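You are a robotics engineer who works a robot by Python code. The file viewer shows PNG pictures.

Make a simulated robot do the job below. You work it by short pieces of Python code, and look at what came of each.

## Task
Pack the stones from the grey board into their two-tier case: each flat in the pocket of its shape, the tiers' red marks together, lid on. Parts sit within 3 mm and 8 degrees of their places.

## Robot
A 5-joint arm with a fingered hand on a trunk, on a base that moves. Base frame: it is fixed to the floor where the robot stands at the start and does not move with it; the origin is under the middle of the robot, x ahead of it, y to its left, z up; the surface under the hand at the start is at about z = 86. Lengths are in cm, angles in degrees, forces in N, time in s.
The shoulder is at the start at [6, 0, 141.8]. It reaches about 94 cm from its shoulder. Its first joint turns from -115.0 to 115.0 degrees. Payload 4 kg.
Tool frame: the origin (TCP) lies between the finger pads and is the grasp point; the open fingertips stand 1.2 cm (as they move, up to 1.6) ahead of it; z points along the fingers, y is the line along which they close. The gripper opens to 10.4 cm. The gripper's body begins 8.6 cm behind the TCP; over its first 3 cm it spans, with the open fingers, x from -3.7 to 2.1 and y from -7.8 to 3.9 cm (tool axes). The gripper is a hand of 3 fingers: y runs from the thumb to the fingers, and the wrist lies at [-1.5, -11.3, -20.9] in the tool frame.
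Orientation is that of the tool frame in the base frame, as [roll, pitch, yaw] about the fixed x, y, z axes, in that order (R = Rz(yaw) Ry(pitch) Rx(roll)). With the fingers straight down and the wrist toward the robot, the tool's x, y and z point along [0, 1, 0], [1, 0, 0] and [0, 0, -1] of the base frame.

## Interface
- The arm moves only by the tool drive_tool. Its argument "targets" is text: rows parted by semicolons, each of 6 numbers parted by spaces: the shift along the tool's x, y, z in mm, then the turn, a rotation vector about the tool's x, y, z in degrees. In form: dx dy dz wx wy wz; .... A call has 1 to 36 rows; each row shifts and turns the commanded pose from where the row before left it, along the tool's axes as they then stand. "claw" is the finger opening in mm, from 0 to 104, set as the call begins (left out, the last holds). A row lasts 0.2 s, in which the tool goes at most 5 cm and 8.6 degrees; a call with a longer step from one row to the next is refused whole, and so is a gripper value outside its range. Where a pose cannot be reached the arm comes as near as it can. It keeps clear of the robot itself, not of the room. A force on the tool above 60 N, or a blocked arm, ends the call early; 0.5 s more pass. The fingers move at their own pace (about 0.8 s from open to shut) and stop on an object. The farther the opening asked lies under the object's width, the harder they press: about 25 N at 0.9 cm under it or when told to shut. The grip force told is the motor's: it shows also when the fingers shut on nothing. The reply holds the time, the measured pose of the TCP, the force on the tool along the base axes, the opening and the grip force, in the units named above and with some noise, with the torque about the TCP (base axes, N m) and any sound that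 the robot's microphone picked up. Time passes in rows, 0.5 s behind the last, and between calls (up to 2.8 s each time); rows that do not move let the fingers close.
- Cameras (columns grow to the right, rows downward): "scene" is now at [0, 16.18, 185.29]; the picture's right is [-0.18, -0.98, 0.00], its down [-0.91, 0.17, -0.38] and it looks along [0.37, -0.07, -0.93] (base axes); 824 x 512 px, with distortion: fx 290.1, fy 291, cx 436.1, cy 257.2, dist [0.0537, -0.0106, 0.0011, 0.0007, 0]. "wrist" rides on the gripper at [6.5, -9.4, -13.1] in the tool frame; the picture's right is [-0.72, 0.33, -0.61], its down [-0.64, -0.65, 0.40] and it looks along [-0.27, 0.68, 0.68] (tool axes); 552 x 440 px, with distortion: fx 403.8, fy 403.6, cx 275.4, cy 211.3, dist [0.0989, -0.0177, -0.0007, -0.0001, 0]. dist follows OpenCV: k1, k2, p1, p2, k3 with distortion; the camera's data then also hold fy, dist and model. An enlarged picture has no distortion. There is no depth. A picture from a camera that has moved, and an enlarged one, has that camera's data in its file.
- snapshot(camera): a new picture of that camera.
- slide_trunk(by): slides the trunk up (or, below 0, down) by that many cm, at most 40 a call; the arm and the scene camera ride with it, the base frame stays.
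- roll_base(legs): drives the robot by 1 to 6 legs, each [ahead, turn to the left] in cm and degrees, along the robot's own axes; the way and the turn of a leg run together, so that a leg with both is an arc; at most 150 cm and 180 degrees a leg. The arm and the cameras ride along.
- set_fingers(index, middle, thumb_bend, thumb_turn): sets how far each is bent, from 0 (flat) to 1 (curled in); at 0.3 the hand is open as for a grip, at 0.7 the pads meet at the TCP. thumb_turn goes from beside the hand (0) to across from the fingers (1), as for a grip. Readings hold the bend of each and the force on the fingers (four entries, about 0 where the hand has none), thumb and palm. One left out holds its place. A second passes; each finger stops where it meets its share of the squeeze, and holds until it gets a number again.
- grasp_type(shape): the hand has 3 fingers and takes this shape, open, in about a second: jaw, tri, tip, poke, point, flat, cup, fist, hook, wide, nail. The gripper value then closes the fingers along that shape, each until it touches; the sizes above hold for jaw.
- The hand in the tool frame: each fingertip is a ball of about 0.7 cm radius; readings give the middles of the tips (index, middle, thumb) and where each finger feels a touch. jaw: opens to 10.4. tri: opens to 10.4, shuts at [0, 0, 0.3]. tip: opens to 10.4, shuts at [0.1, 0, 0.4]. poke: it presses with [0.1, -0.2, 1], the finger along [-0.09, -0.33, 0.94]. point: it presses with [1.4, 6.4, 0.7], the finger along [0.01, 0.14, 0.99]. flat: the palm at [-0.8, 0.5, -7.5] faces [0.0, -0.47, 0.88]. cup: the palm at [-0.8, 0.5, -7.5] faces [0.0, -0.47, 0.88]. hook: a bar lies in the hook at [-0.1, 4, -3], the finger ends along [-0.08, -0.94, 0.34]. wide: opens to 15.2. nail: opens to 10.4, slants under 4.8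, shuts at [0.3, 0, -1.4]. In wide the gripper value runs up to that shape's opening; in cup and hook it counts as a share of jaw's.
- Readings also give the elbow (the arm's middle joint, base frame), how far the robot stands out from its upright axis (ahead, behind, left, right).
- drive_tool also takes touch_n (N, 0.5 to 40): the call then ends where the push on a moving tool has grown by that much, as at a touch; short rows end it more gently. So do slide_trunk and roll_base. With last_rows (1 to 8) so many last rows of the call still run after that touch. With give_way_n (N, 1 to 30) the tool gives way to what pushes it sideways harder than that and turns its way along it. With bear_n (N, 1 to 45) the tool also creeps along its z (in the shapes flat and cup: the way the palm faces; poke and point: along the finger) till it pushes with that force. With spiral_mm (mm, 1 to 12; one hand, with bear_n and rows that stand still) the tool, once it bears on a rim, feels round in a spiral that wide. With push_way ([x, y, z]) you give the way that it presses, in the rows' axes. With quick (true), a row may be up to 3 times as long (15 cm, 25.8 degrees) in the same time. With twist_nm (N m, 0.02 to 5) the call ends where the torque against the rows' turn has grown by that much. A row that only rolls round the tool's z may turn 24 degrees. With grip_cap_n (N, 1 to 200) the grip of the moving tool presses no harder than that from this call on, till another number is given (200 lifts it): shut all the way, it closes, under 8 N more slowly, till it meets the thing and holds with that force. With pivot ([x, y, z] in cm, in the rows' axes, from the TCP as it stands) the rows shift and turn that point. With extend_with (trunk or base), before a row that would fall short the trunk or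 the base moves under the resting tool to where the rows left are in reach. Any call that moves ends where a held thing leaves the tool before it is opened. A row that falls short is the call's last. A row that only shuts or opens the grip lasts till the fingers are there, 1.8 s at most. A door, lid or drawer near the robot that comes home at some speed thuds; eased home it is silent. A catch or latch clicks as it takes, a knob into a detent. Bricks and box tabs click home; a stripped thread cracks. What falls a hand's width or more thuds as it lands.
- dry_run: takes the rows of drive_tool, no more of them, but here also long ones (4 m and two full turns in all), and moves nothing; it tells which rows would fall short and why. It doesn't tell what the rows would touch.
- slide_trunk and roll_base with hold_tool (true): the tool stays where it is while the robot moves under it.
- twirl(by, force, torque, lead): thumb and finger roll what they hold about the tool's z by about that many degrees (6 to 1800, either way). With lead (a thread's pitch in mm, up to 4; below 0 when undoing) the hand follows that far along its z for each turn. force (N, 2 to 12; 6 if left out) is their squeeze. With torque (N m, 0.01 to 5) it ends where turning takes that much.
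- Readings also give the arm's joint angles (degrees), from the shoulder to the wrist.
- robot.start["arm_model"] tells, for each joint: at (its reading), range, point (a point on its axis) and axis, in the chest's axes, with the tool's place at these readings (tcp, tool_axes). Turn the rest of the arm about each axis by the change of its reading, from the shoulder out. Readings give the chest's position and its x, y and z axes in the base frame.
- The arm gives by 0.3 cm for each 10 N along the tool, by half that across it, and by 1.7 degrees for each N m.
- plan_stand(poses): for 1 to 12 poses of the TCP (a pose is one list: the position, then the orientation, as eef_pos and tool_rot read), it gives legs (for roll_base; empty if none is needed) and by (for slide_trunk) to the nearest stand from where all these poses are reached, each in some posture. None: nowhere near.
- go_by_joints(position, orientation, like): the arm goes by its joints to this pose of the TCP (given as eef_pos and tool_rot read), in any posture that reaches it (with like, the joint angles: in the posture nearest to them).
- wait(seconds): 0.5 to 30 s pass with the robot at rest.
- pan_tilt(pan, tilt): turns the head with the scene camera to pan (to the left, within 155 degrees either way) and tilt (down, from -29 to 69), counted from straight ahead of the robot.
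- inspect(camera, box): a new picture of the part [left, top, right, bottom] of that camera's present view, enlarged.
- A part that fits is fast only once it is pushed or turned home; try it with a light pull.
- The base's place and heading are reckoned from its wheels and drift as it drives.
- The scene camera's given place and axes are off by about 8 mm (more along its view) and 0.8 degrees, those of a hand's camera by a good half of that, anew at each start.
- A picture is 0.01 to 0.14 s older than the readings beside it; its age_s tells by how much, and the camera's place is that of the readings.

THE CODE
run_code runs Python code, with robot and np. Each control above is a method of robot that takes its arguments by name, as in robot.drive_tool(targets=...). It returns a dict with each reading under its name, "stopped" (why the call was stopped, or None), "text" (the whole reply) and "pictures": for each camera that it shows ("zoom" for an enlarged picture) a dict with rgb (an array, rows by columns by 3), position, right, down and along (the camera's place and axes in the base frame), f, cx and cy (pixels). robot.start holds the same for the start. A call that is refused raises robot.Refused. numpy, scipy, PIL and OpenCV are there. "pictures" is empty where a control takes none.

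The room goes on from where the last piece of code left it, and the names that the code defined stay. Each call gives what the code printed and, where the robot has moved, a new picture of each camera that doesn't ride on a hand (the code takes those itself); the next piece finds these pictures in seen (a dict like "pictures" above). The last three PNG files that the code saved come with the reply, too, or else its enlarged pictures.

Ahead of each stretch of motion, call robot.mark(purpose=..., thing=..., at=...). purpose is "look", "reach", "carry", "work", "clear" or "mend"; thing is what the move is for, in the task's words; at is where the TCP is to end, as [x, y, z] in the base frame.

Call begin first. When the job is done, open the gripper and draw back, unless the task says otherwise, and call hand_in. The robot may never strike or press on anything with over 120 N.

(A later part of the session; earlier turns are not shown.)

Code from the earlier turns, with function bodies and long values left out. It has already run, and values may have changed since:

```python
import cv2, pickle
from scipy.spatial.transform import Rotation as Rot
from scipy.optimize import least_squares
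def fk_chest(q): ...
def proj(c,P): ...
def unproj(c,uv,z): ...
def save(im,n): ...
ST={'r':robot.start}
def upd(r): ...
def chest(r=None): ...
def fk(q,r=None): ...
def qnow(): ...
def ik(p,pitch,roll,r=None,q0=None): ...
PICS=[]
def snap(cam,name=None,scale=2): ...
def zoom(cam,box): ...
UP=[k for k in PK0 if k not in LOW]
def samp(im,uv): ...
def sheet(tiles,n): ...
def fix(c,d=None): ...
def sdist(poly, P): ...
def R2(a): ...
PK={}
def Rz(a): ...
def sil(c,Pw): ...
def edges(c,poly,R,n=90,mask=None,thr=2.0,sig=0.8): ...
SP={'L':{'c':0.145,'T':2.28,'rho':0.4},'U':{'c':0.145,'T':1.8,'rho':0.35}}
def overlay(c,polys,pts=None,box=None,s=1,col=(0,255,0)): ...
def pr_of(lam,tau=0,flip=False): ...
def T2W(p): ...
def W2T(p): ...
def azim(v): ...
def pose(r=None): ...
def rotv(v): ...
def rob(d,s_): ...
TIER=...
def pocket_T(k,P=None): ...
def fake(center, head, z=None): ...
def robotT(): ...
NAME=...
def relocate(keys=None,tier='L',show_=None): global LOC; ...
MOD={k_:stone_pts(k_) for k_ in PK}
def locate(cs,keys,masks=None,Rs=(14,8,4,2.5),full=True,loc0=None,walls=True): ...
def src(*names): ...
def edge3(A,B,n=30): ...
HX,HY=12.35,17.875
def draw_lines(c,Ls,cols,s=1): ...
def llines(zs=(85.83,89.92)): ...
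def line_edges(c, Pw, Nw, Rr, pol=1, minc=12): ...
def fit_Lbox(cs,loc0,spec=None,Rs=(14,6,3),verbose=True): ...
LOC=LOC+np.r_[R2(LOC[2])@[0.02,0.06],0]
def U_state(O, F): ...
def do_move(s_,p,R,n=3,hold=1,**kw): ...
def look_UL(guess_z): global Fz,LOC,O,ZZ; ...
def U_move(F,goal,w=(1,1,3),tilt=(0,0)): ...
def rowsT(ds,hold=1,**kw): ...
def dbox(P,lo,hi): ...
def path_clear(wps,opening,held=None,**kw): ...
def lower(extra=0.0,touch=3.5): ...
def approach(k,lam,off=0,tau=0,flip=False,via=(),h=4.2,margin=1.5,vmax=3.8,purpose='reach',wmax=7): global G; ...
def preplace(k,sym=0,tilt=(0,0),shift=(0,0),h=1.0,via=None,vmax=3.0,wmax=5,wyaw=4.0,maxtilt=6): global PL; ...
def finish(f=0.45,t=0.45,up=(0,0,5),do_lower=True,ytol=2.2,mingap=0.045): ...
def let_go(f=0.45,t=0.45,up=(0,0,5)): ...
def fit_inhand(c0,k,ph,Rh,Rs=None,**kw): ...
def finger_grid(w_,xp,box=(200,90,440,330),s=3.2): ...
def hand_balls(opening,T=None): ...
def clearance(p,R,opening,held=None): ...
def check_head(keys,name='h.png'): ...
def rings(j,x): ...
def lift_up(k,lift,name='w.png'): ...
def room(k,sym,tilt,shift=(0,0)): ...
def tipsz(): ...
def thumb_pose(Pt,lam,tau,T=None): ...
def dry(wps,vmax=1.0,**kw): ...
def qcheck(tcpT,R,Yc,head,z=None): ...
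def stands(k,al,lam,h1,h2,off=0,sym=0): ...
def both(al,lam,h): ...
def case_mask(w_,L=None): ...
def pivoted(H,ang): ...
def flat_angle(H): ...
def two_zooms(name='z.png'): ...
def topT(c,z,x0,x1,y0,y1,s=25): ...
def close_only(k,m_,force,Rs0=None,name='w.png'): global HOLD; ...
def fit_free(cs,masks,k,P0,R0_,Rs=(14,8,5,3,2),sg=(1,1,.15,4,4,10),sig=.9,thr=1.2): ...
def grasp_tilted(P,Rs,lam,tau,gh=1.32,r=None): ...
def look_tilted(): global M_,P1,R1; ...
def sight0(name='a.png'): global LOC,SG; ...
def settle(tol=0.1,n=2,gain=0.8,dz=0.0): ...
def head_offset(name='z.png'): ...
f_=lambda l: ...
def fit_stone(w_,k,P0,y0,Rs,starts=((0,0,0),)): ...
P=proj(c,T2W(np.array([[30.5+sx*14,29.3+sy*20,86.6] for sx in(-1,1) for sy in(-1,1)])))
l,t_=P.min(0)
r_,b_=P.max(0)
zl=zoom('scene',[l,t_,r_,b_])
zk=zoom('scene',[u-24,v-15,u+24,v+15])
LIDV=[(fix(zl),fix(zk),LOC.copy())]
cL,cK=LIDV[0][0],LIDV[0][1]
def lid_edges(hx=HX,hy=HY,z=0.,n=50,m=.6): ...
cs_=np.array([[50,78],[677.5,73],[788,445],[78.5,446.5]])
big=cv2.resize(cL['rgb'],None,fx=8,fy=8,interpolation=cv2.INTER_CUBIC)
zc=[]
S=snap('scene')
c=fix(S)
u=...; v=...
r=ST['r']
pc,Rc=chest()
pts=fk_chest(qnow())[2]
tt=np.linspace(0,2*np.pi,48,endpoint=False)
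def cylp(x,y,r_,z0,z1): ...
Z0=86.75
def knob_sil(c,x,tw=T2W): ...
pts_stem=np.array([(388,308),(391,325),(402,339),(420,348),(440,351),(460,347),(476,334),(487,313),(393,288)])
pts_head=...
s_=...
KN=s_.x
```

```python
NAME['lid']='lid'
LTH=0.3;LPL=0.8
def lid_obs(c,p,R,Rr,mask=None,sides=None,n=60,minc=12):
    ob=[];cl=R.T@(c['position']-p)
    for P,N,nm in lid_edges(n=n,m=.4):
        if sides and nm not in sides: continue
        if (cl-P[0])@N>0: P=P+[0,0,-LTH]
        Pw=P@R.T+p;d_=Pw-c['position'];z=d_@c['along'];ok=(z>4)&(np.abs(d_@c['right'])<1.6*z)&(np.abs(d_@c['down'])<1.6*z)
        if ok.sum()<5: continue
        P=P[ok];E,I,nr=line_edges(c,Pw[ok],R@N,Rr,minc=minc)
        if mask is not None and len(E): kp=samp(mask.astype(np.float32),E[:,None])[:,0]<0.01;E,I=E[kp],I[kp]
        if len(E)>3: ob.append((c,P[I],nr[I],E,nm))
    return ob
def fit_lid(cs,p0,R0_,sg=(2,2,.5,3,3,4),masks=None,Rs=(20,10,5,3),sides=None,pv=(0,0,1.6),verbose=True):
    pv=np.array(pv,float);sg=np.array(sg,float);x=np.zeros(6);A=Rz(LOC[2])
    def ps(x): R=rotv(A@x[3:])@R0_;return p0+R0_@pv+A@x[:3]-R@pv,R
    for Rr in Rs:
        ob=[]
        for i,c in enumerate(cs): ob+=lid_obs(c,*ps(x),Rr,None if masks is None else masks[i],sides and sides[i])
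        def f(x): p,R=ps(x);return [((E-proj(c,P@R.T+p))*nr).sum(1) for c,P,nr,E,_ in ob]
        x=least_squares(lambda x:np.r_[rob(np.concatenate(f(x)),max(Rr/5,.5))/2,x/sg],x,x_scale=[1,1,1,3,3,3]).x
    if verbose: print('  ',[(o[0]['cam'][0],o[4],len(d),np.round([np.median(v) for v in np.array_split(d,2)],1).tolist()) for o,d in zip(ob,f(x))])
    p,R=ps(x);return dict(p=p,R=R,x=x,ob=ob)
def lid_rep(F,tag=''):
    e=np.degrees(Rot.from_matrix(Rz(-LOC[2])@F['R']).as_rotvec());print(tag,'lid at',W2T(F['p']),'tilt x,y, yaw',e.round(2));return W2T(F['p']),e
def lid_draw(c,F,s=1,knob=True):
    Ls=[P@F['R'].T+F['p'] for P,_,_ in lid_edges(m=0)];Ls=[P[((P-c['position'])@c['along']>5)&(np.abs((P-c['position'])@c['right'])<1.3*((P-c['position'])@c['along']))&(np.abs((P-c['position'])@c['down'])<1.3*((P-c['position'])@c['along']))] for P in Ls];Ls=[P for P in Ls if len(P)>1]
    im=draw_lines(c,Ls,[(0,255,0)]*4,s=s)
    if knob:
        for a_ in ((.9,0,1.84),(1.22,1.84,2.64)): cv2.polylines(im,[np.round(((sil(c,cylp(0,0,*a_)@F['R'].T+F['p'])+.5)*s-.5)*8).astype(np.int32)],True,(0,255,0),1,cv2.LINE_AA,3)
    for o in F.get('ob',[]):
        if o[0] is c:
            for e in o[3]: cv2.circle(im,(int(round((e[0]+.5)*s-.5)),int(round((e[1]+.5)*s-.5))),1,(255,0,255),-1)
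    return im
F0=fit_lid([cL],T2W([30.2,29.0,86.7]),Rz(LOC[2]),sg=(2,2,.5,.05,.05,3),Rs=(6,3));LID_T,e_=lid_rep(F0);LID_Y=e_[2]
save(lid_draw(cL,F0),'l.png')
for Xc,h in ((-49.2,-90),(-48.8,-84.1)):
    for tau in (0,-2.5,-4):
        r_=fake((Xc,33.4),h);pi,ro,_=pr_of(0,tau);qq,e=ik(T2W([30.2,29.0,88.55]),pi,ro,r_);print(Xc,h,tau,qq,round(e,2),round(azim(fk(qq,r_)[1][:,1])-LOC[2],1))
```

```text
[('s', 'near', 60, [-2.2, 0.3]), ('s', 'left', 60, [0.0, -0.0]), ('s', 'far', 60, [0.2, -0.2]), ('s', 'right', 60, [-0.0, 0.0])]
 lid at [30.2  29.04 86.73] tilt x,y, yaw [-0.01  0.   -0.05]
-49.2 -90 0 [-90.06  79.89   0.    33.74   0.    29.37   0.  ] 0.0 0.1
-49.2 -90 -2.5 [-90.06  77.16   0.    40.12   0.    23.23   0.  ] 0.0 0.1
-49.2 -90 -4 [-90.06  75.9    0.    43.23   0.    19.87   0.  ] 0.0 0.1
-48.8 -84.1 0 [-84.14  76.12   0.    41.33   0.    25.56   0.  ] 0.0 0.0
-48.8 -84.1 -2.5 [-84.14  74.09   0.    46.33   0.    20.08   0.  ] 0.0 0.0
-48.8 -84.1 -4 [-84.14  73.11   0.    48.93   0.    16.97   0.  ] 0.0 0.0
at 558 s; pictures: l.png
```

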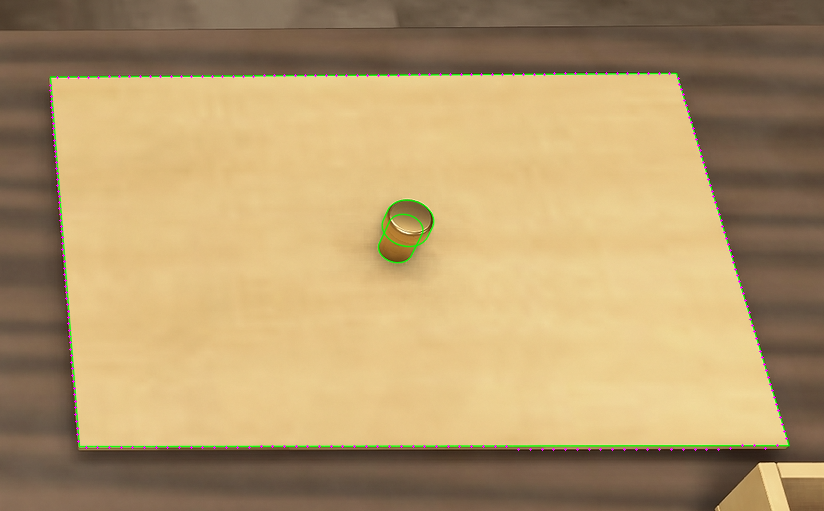

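```python
robot.mark(purpose='reach',thing='lid',at=[float(v) for v in T2W([30.2,29.04,88.55])])
x,y,h=robotT();print(x,y,h)
r=upd(robot.roll_base(legs=[[round(float(y-33.4),1),4.0]]));print(r['stopped'],robotT())
Lh=relocate(tier='U',show_='loc.png')
print(W2T(pose()[0]))
```

```text
-49.96359931048273 53.1504918074897 -89.13657302978068
None [-48.95  33.85 -84.73]
relocate [0.12 0.7  0.27] (330, 413) [ 0.21 -0.13 -0.08]
robot [-49.    33.41 -85.01]
[11.91 -8.88 98.21]
at 559 s; pictures: scene, loc.png
```

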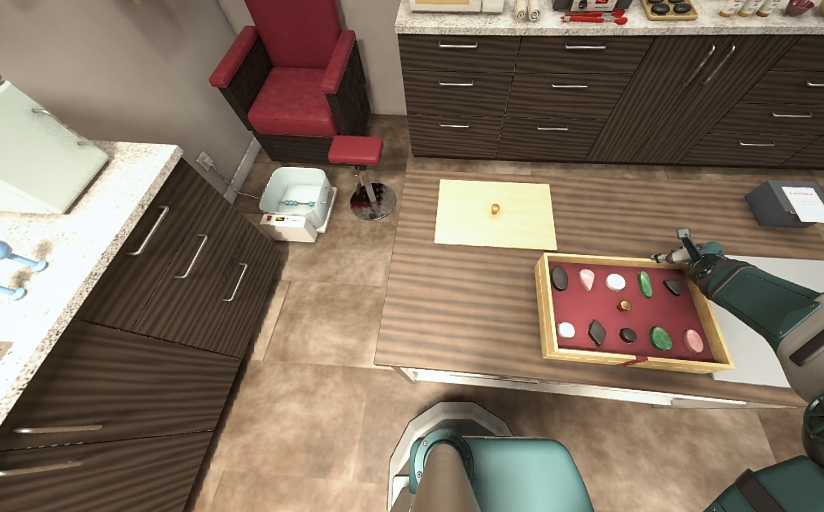

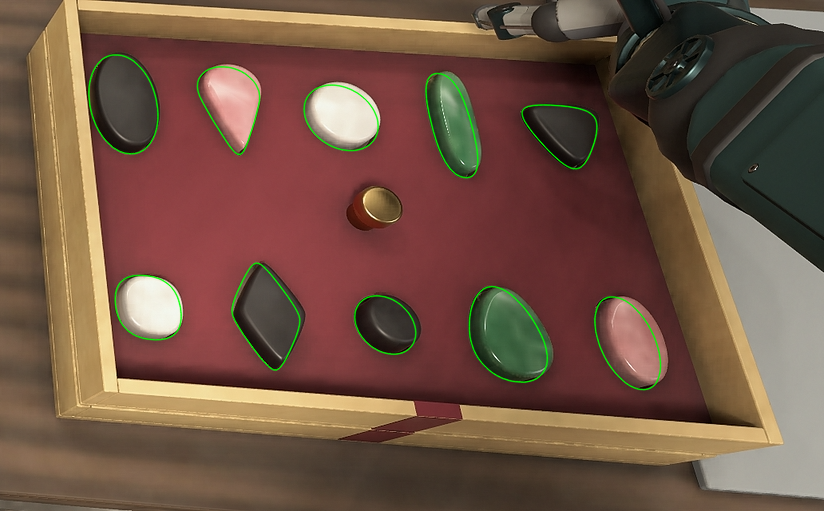

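```python
o=check_head(['oval_M','drop','circ_M','long_S','tri_S'] if 'circ_M' in UP else UP[:5],'h1.png')
print(UP)
o=check_head([j for j in UP if j not in('oval_M','drop','circ_M','long_S','tri_S')],'h2.png')
```

```text
seat oval_M dxyz [-0.02 -0.01  0.08] yaw,tilt [ 2.36 -0.63 -1.12] (73, 79) [(array([ 0.07, -0.03, -0.02,  0.05]), (99, 114))]
seat drop dxyz [ 0.01 -0.02  0.02] yaw,tilt [ 0.51 -0.33  0.1 ] (85, 85) [(array([ 0.07, -0.02,  0.03,  0.07]), (154, 175))]
seat circ_M dxyz [ 0.08 -0.01  0.01] yaw,tilt [-0.19 -0.09  0.08] (79, 81) [(array([ 0.07, -0.02,  0.01,  0.08]), (171, 192))]
seat long_S dxyz [ 0.03  0.01 -0.02] yaw,tilt [-1.32  1.08  0.15] (73, 73) [(array([ 0.07, -0.1 , -0.01,  0.1 ]), (98, 147))]
seat tri_S dxyz [ 0.    0.07 -0.13] yaw,tilt [0.6  0.29 0.85] (83, 85) [(array([ 0.11, -0.15, -0.  ,  0.05]), (80, 133))]
['oval_M', 'drop', 'circ_M', 'long_S', 'tri_S', 'sq_S', 'dia_S', 'circ_S', 'egg_S', 'oval_S']
seat sq_S dxyz [ 0.   -0.08 -0.12] yaw,tilt [-1.2   0.28  0.28] (81, 82) [(array([ 0.03, -0.02, -0.01,  0.05]), (120, 144))]
seat dia_S dxyz [-0.1  -0.13  0.25] yaw,tilt [-1.15 -4.83  5.08] (78, 79) [(array([ 0.02, -0.02,  0.06,  0.08]), (148, 174))]
seat circ_S dxyz [-0.09 -0.01  0.15] yaw,tilt [-0.1   2.08  6.5 ] (72, 73) [(array([ 0.01, -0.01,  0.04,  0.1 ]), (157, 192))]
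seat egg_S dxyz [-0.03 -0.02 -0.01] yaw,tilt [ 0.4  -0.26  0.6 ] (73, 73) [(array([-0.  , -0.06,  0.02,  0.15]), (93, 149))]
seat oval_S dxyz [ 0.04 -0.01  0.07] yaw,tilt [-0.62 -0.39  0.46] (73, 73) [(array([ 0.03, -0.15, -0.01,  0.07]), (65, 100))]
at 559 s; pictures: h1.png, h2.png
```

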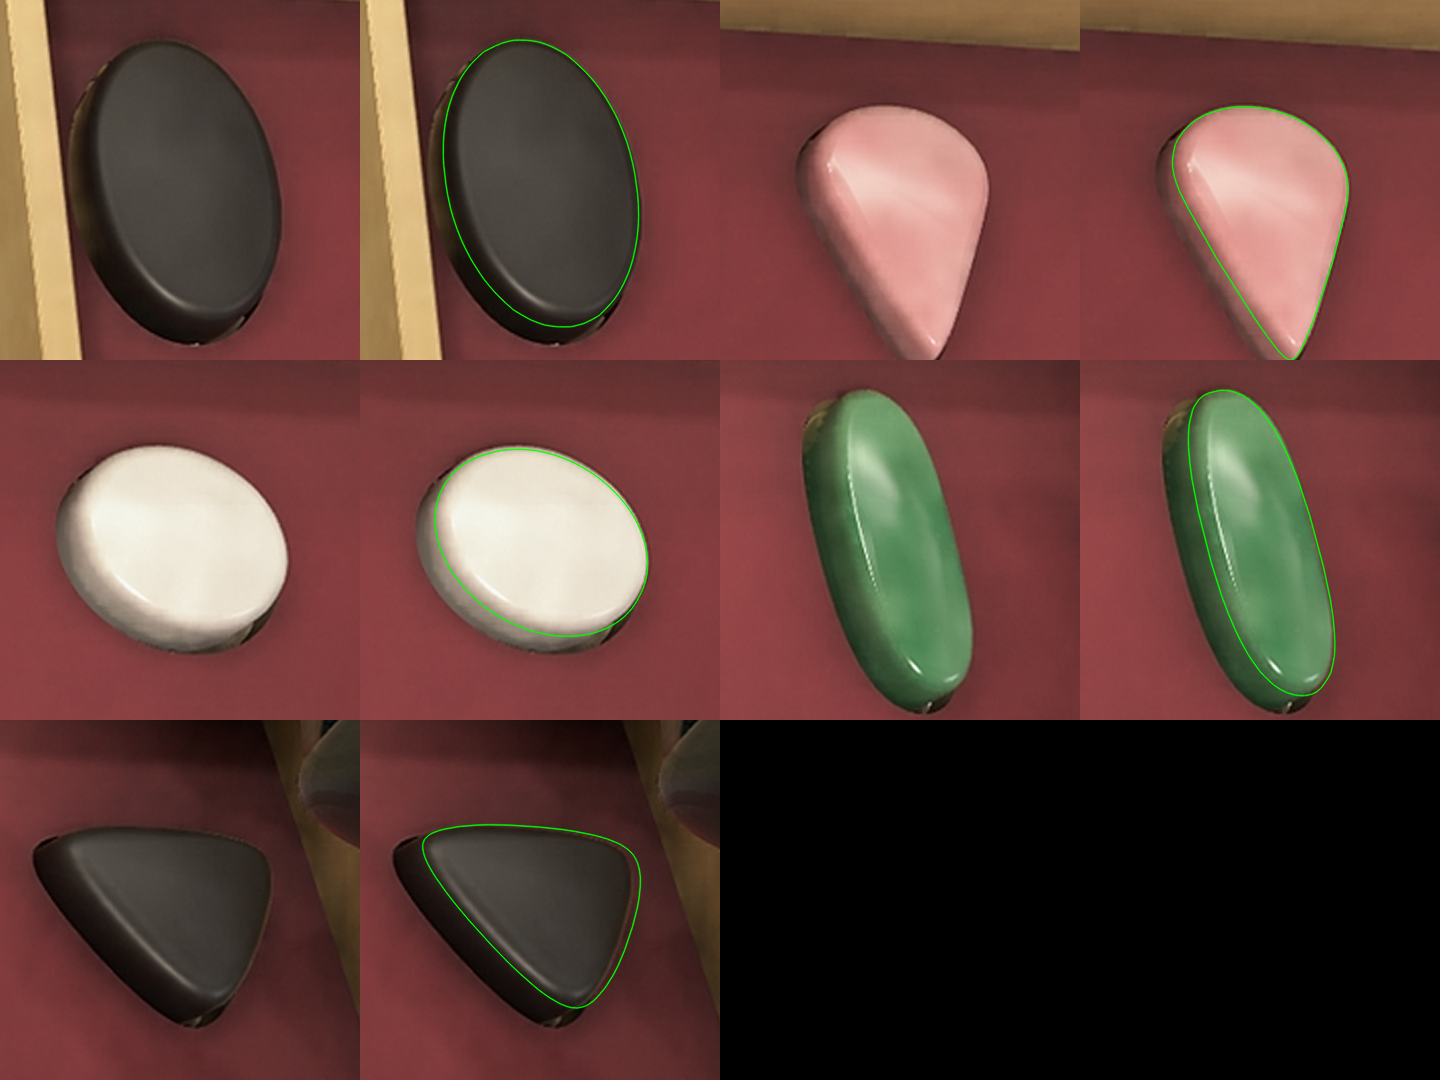

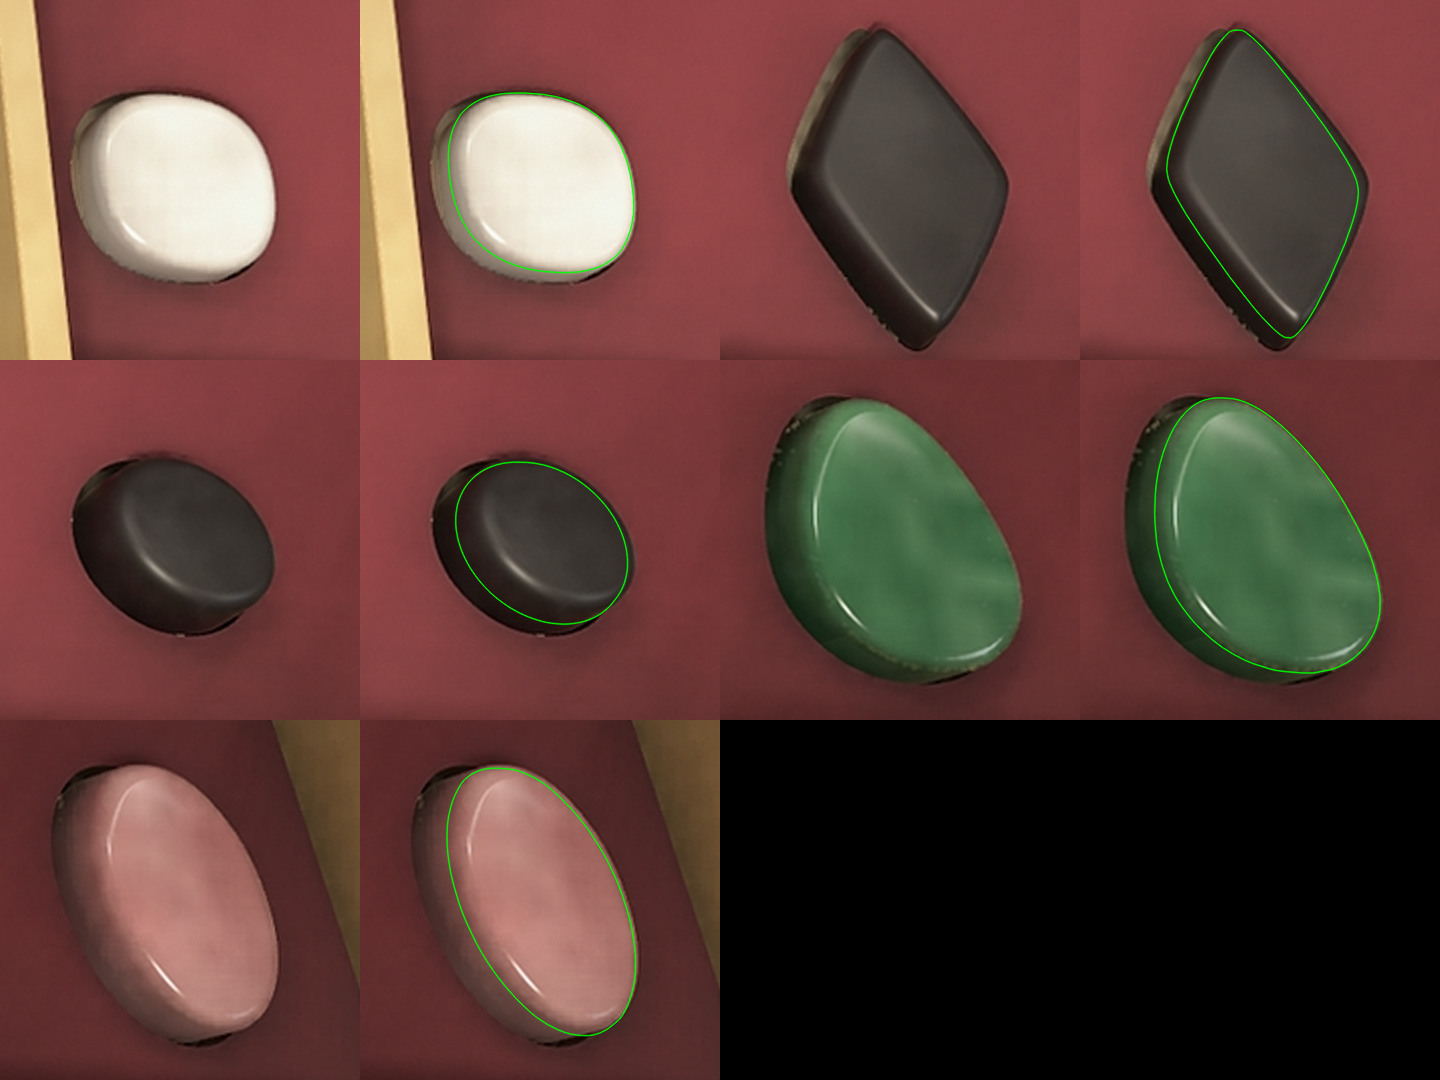

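```python
import glob,os
from PIL import Image
fs=sorted(glob.glob('*_zoom.png'),key=os.path.getmtime);print(len(fs),fs[-30:],os.getcwd())
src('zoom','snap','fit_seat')
if fs:
    im=Image.open(fs[-1]);print(im.info)
```

```text
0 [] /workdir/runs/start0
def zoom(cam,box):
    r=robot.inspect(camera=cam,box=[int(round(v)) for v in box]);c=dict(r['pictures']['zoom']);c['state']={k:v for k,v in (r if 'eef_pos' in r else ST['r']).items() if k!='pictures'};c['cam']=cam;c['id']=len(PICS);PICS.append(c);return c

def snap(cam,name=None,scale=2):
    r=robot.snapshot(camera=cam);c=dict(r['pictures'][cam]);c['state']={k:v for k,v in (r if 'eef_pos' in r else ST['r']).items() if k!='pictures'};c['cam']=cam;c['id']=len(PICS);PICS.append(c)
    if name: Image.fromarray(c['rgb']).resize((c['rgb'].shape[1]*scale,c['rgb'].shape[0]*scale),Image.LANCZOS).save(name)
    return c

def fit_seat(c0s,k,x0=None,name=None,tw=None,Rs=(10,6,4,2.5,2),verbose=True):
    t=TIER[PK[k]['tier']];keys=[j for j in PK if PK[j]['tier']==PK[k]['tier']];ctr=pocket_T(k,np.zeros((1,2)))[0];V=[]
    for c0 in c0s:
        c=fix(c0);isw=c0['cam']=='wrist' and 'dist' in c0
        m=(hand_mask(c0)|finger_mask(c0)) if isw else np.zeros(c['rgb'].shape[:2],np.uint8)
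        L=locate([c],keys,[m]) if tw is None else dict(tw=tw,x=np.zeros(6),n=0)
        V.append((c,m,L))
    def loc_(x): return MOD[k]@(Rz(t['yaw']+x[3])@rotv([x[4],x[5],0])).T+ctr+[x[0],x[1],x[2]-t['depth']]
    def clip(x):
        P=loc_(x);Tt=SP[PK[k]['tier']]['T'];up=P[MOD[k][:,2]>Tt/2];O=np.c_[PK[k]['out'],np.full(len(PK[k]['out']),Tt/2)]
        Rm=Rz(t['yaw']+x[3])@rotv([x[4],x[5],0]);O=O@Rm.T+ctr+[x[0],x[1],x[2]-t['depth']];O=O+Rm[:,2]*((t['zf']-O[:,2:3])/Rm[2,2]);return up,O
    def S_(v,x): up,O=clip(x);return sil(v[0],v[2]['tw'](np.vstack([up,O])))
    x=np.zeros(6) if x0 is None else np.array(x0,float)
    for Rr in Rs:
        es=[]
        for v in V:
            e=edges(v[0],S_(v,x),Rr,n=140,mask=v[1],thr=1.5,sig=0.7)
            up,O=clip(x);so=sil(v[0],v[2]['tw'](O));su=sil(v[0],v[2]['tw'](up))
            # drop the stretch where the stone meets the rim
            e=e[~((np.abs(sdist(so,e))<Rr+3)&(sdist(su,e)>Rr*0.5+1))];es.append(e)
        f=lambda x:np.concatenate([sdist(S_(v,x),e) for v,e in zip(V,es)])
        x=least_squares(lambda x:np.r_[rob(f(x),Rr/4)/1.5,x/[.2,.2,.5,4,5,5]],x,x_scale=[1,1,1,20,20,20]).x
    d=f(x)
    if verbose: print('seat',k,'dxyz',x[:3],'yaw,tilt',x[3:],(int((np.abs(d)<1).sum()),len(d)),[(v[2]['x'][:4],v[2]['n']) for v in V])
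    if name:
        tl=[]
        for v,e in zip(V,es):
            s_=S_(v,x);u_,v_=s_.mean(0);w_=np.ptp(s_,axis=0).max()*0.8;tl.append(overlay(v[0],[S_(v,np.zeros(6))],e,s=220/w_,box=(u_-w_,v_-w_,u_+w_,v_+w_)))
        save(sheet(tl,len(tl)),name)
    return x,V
at 559 s; pictures: none, as the robot has not moved
```

```python
LOCn=LOC.copy()
def sees(c0,loc,key):
    c=fix(c0);P=pocket_T(key);Pw=np.c_[P[:,:2]@R2(loc[2]).T+loc[:2],P[:,2]];u=proj(c,Pw);h,w=c['rgb'].shape[:2]
    return (u.min(0)>25).all() and u[:,0].max()<w-25 and u[:,1].max()<h-25
rec=[c for c in PICS[-120:] if c['cam']=='scene' and 'dist' not in c and c['state']['time_s']>530]
print([(c['id'],c['state']['time_s'],round(c['f'])) for c in rec])
def locfor(t): return np.array([54.74,17.95,5.67]) if t<536.5 else np.array([54.45,19.18,6.17]) if t<548 else np.array([55.28,18.51,6.87]) if t<558 else LOCn
def multi(key,name):
    global LOC
    V=[];seen_t={}
    for c0 in rec:
        loc=locfor(c0['state']['time_s'])
        if sees(c0,loc,key):
            g=tuple(loc)
            if 548<c0['state']['time_s']<557: continue
            if g not in seen_t or c0['f']>seen_t[g]['f']: seen_t[g]=c0
    t=TIER['U'];ctr=pocket_T(key,np.zeros((1,2)))[0]
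    for g,c0 in seen_t.items():
        c=fix(c0);L=locate([c],UP,None,Rs=(10,6,4,2.5),loc0=np.array(g));V.append((c,L));print('  view',c0['id'],L['x'],L['n'])
    up=MOD[key][MOD[key][:,2]>0.88]
    def S_(v,x): return sil(v[0],v[1]['tw'](up@(Rz(t['yaw']+x[3])@rotv([x[4],x[5],0])).T+ctr+[x[0],x[1],x[2]-t['depth']]))
    x=np.zeros(6)
    for Rr in (6,4,3,2):
        es=[]
        for v in V:
            e=edges(v[0],S_(v,x),Rr,n=140,thr=1.5,sig=.7);rim=proj(v[0],v[1]['tw'](pocket_T(key)));es.append(e[(sdist(rim,e)>1.5)&(sdist(sil(v[0],v[1]['tw'](pocket_T(key)-[0,0,0.0])),e)>1.5)])
        f=lambda x:np.concatenate([sdist(S_(v,x),e) for v,e in zip(V,es)])
        x=least_squares(lambda x:np.r_[rob(f(x),Rr/4),x/[.3,.3,.5,5,8,8]],x,x_scale=[1,1,1,20,20,20]).x
    d=f(x);print(key,x,(int((np.abs(d)<1).sum()),len(d)))
    tl=[];t2=[]
    for v,e in zip(V,es):
        s_=S_(v,x);u_,v_=s_.mean(0);w_=np.ptp(s_,axis=0).max()*0.72;bx=(u_-w_,v_-w_,u_+w_,v_+w_);tl.append(overlay(v[0],[s_],e,s=200/w_,box=bx))
        im=overlay(v[0],[],s=200/w_,box=bx);t2.append((255*(im/255.)**.55).astype(np.uint8))
    save(sheet(tl+t2,len(tl)),name)
multi('dia_S','m1.png');multi('circ_S','m2.png')
```

```text
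[(611, 530.4, 1338), (614, 531.7, 1702), (617, 533.1, 1704), (621, 538.0, 1391), (623, 538.0, 3000), (629, 551.0, 1164), (632, 552.5, 1714), (635, 553.7, 1714), (638, 554.3, 1714), (641, 554.9, 1714), (644, 557.5, 1774), (645, 557.5, 1766), (646, 557.5, 1769), (647, 557.5, 1776), (649, 557.5, 1698), (650, 557.5, 4635), (652, 557.5, 1164), (654, 557.5, 4635), (655, 557.5, 4635), (657, 559.2, 1170), (659, 559.2, 1759), (660, 559.2, 1762), (661, 559.2, 1769), (662, 559.2, 1776), (663, 559.2, 1784), (665, 559.2, 1761), (666, 559.2, 1762), (667, 559.2, 1767), (668, 559.2, 1771), (669, 559.2, 1779)]
  view 617 [-0.19  0.05  0.06  0.03 -0.   -0.01] (46, 59)
  view 621 [ 0.01  0.01 -0.01  0.2   0.01 -0.  ] (392, 527)
  view 647 [-0.   -0.06 -0.    0.06  0.02 -0.05] (118, 144)
  view 667 [ 0.01 -0.01  0.04  0.1  -0.02 -0.08] (157, 192)
dia_S [-0.1  -0.2   0.25 -0.91 -8.21  3.65] (187, 188)
  view 617 [-0.19  0.05  0.06  0.03 -0.   -0.01] (46, 59)
  view 621 [ 0.01  0.01 -0.01  0.2   0.01 -0.  ] (392, 527)
  view 647 [-0.   -0.06 -0.    0.06  0.02 -0.05] (118, 144)
  view 668 [-0.   -0.06  0.02  0.15 -0.13 -0.05] (93, 149)
circ_S [-0.17  0.08  0.29 -0.29  3.39  9.6 ] (190, 221)
at 559 s; pictures: m1.png, m2.png
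```

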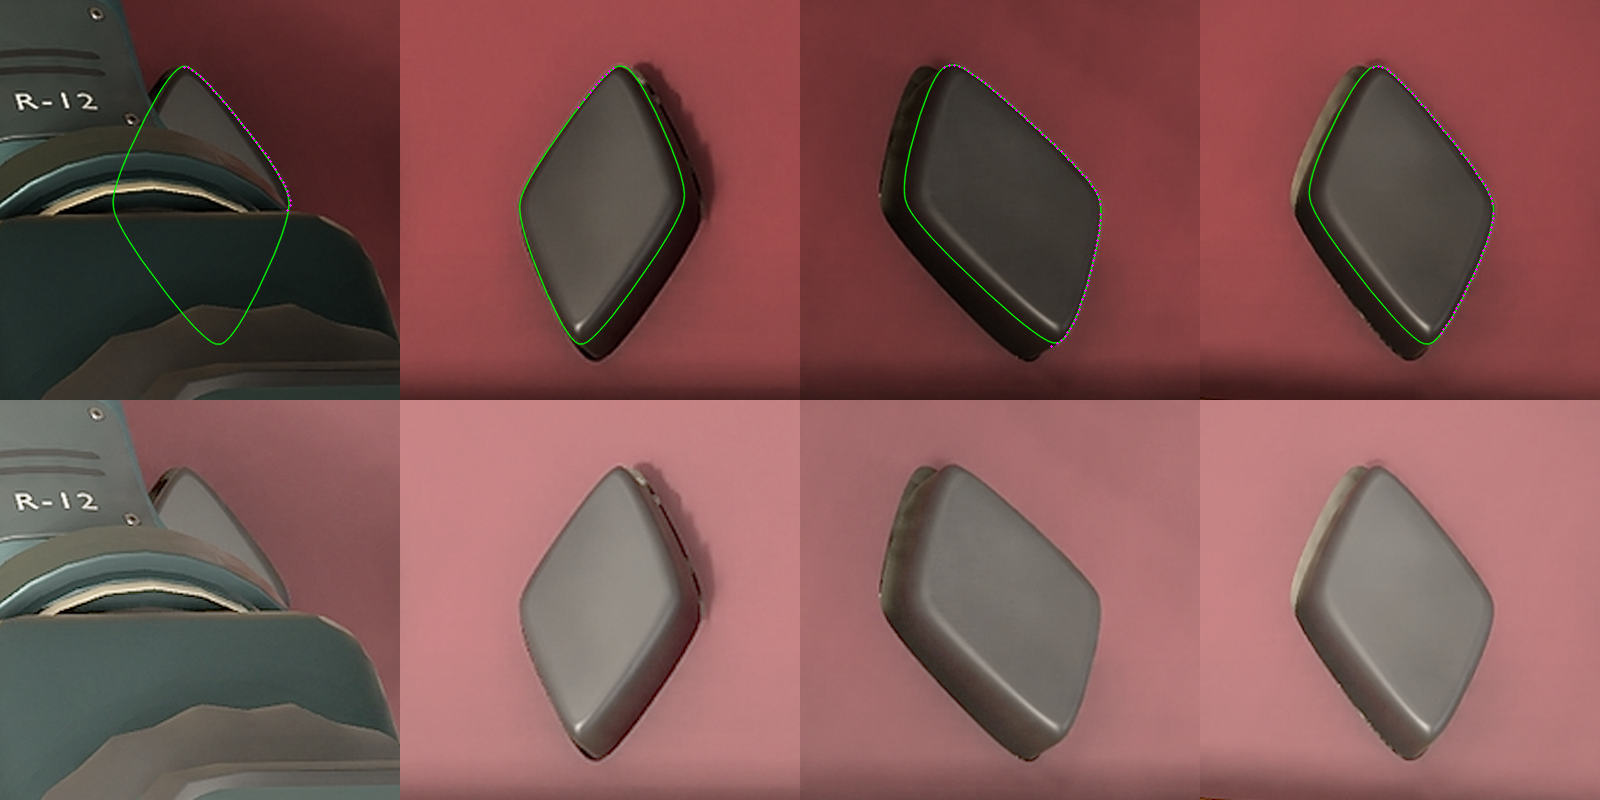

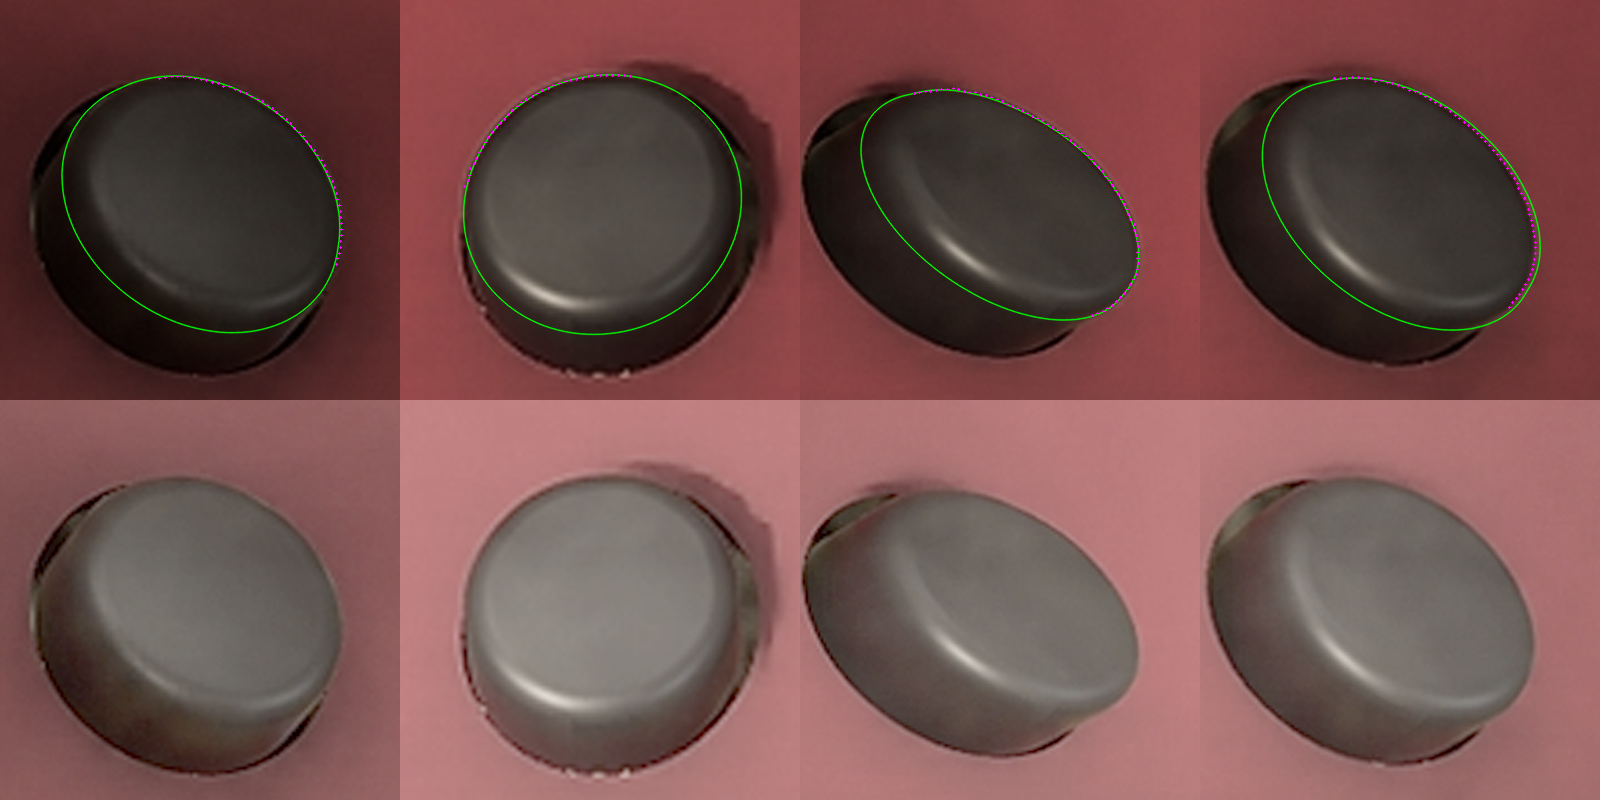

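```python
print(SP['U']);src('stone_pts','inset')
for j in ('dia_S','circ_S','oval_M','tri_S'): print(j,np.ptp(PK[j]['out'],axis=0),np.ptp(PK[j]['poly'],axis=0),np.unique(MOD[j][:,2].round(2)))
VW={}
def view(i,loc):
    if i not in VW:
        c=fix(PICS[i]);VW[i]=(c,locate([c],UP,None,Rs=(10,6,4,2.5),loc0=np.array(loc)))
    return VW[i]
def stone_w(v,key,x,P=None):
    t=TIER['U'];ctr=pocket_T(key,np.zeros((1,2)))[0];P=MOD[key] if P is None else P
    return v[1]['tw'](P@(Rz(t['yaw']+x[3])@rotv([x[4],x[5],0])).T+ctr+[x[0],x[1],x[2]-t['depth']])
def fit_multi(key,V,free,x0=None):
    up=MOD[key][MOD[key][:,2]>0.88];S_=lambda v,x:sil(v[0],stone_w(v,key,x,up));x=np.zeros(6) if x0 is None else np.array(x0,float);sg=np.array([.3,.3,.5,5,10,10]) if free else np.array([.3,.3,.002,5,.02,.02])
    for Rr in (6,4,3,2):
        es=[]
        for v in V:
            e=edges(v[0],S_(v,x),Rr,n=140,thr=1.5,sig=.7);rim=proj(v[0],v[1]['tw'](pocket_T(key)));es.append(e[(sdist(rim,e)>1.5)])
        f=lambda x:[sdist(S_(v,x),e) for v,e in zip(V,es)]
        x=least_squares(lambda x:np.r_[rob(np.concatenate(f(x)),Rr/3),x/sg],x,x_scale=[1,1,1,20,20,20]).x
    print(key,'free' if free else 'flat',x,[(len(d),round(float(d.mean()),2),round(float(d.std()),2)) for d in f(x)]);return x
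def hyp(key,V,xs,name,s0=230):
    Tt=SP['U']['T'];top=MOD[key][MOD[key][:,2]>Tt-0.005];rows=[]
    for x in [None]+xs:
        for v in V:
            s_=sil(v[0],stone_w(v,key,np.zeros(6)));u_,v_=s_.mean(0);w_=np.ptp(s_,axis=0).max()*0.62;bx=(u_-w_,v_-w_-4,u_+w_,v_+w_-4)
            c=dict(v[0]);c['rgb']=(255*(c['rgb']/255.)**.55).astype(np.uint8)
            rows.append(overlay(c,[] if x is None else [sil(c,stone_w(v,key,x,top)),proj(c,v[1]['tw'](pocket_T(key)))],s=s0/w_,box=bx))
    save(sheet(rows,len(V)),name)
lA,lB=[54.45,19.18,6.17],[55.28,18.51,6.87]
V=[view(621,lA),view(647,lB),view(665,LOCn),view(666,LOCn)]
Vd=[V[0],V[1],V[3]]
xf=fit_multi('dia_S',Vd,False);xt=fit_multi('dia_S',Vd,True);hyp('dia_S',Vd,[xf,xt],'m1.png')
Vc=[V[0],V[1],view(667,LOCn)]
xf2=fit_multi('circ_S',Vc,False);xt2=fit_multi('circ_S',Vc,True);hyp('circ_S',Vc,[xf2,xt2],'m2.png')
Vo=[V[0],view(645,lB),view(659,LOCn)]
xf3=fit_multi('oval_M',[Vo[0],Vo[2]],False);xt3=fit_multi('oval_M',[Vo[0],Vo[2]],True);hyp('oval_M',Vo,[xf3],'m3.png')
```

```text
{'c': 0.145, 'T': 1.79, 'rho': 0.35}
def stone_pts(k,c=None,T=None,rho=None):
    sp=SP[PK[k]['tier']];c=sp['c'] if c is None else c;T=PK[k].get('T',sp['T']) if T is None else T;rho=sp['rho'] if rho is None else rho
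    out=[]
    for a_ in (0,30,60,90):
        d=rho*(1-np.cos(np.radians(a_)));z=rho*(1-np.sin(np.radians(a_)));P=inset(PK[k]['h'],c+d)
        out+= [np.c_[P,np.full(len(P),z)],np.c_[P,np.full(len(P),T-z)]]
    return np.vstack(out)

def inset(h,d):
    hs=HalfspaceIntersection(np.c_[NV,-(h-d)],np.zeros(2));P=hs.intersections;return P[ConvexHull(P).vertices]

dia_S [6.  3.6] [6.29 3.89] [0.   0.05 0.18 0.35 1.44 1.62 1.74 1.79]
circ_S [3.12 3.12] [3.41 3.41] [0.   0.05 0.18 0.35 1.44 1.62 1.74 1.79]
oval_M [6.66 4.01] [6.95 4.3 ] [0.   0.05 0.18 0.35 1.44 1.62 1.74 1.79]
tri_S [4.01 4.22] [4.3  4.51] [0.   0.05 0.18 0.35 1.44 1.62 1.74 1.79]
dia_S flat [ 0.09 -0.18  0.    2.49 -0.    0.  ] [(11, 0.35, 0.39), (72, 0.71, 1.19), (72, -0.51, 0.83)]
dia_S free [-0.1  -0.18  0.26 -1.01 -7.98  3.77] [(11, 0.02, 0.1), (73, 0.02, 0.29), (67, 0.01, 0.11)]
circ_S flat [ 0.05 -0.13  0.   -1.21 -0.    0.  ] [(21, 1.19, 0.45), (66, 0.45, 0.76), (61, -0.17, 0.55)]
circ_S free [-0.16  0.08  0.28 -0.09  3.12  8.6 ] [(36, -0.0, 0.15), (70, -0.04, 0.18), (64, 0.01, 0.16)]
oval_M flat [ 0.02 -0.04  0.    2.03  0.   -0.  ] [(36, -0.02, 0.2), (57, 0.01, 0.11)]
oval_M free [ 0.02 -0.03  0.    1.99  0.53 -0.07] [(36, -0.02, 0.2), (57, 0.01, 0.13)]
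at 559 s; pictures: m1.png, m2.png, m3.png
```

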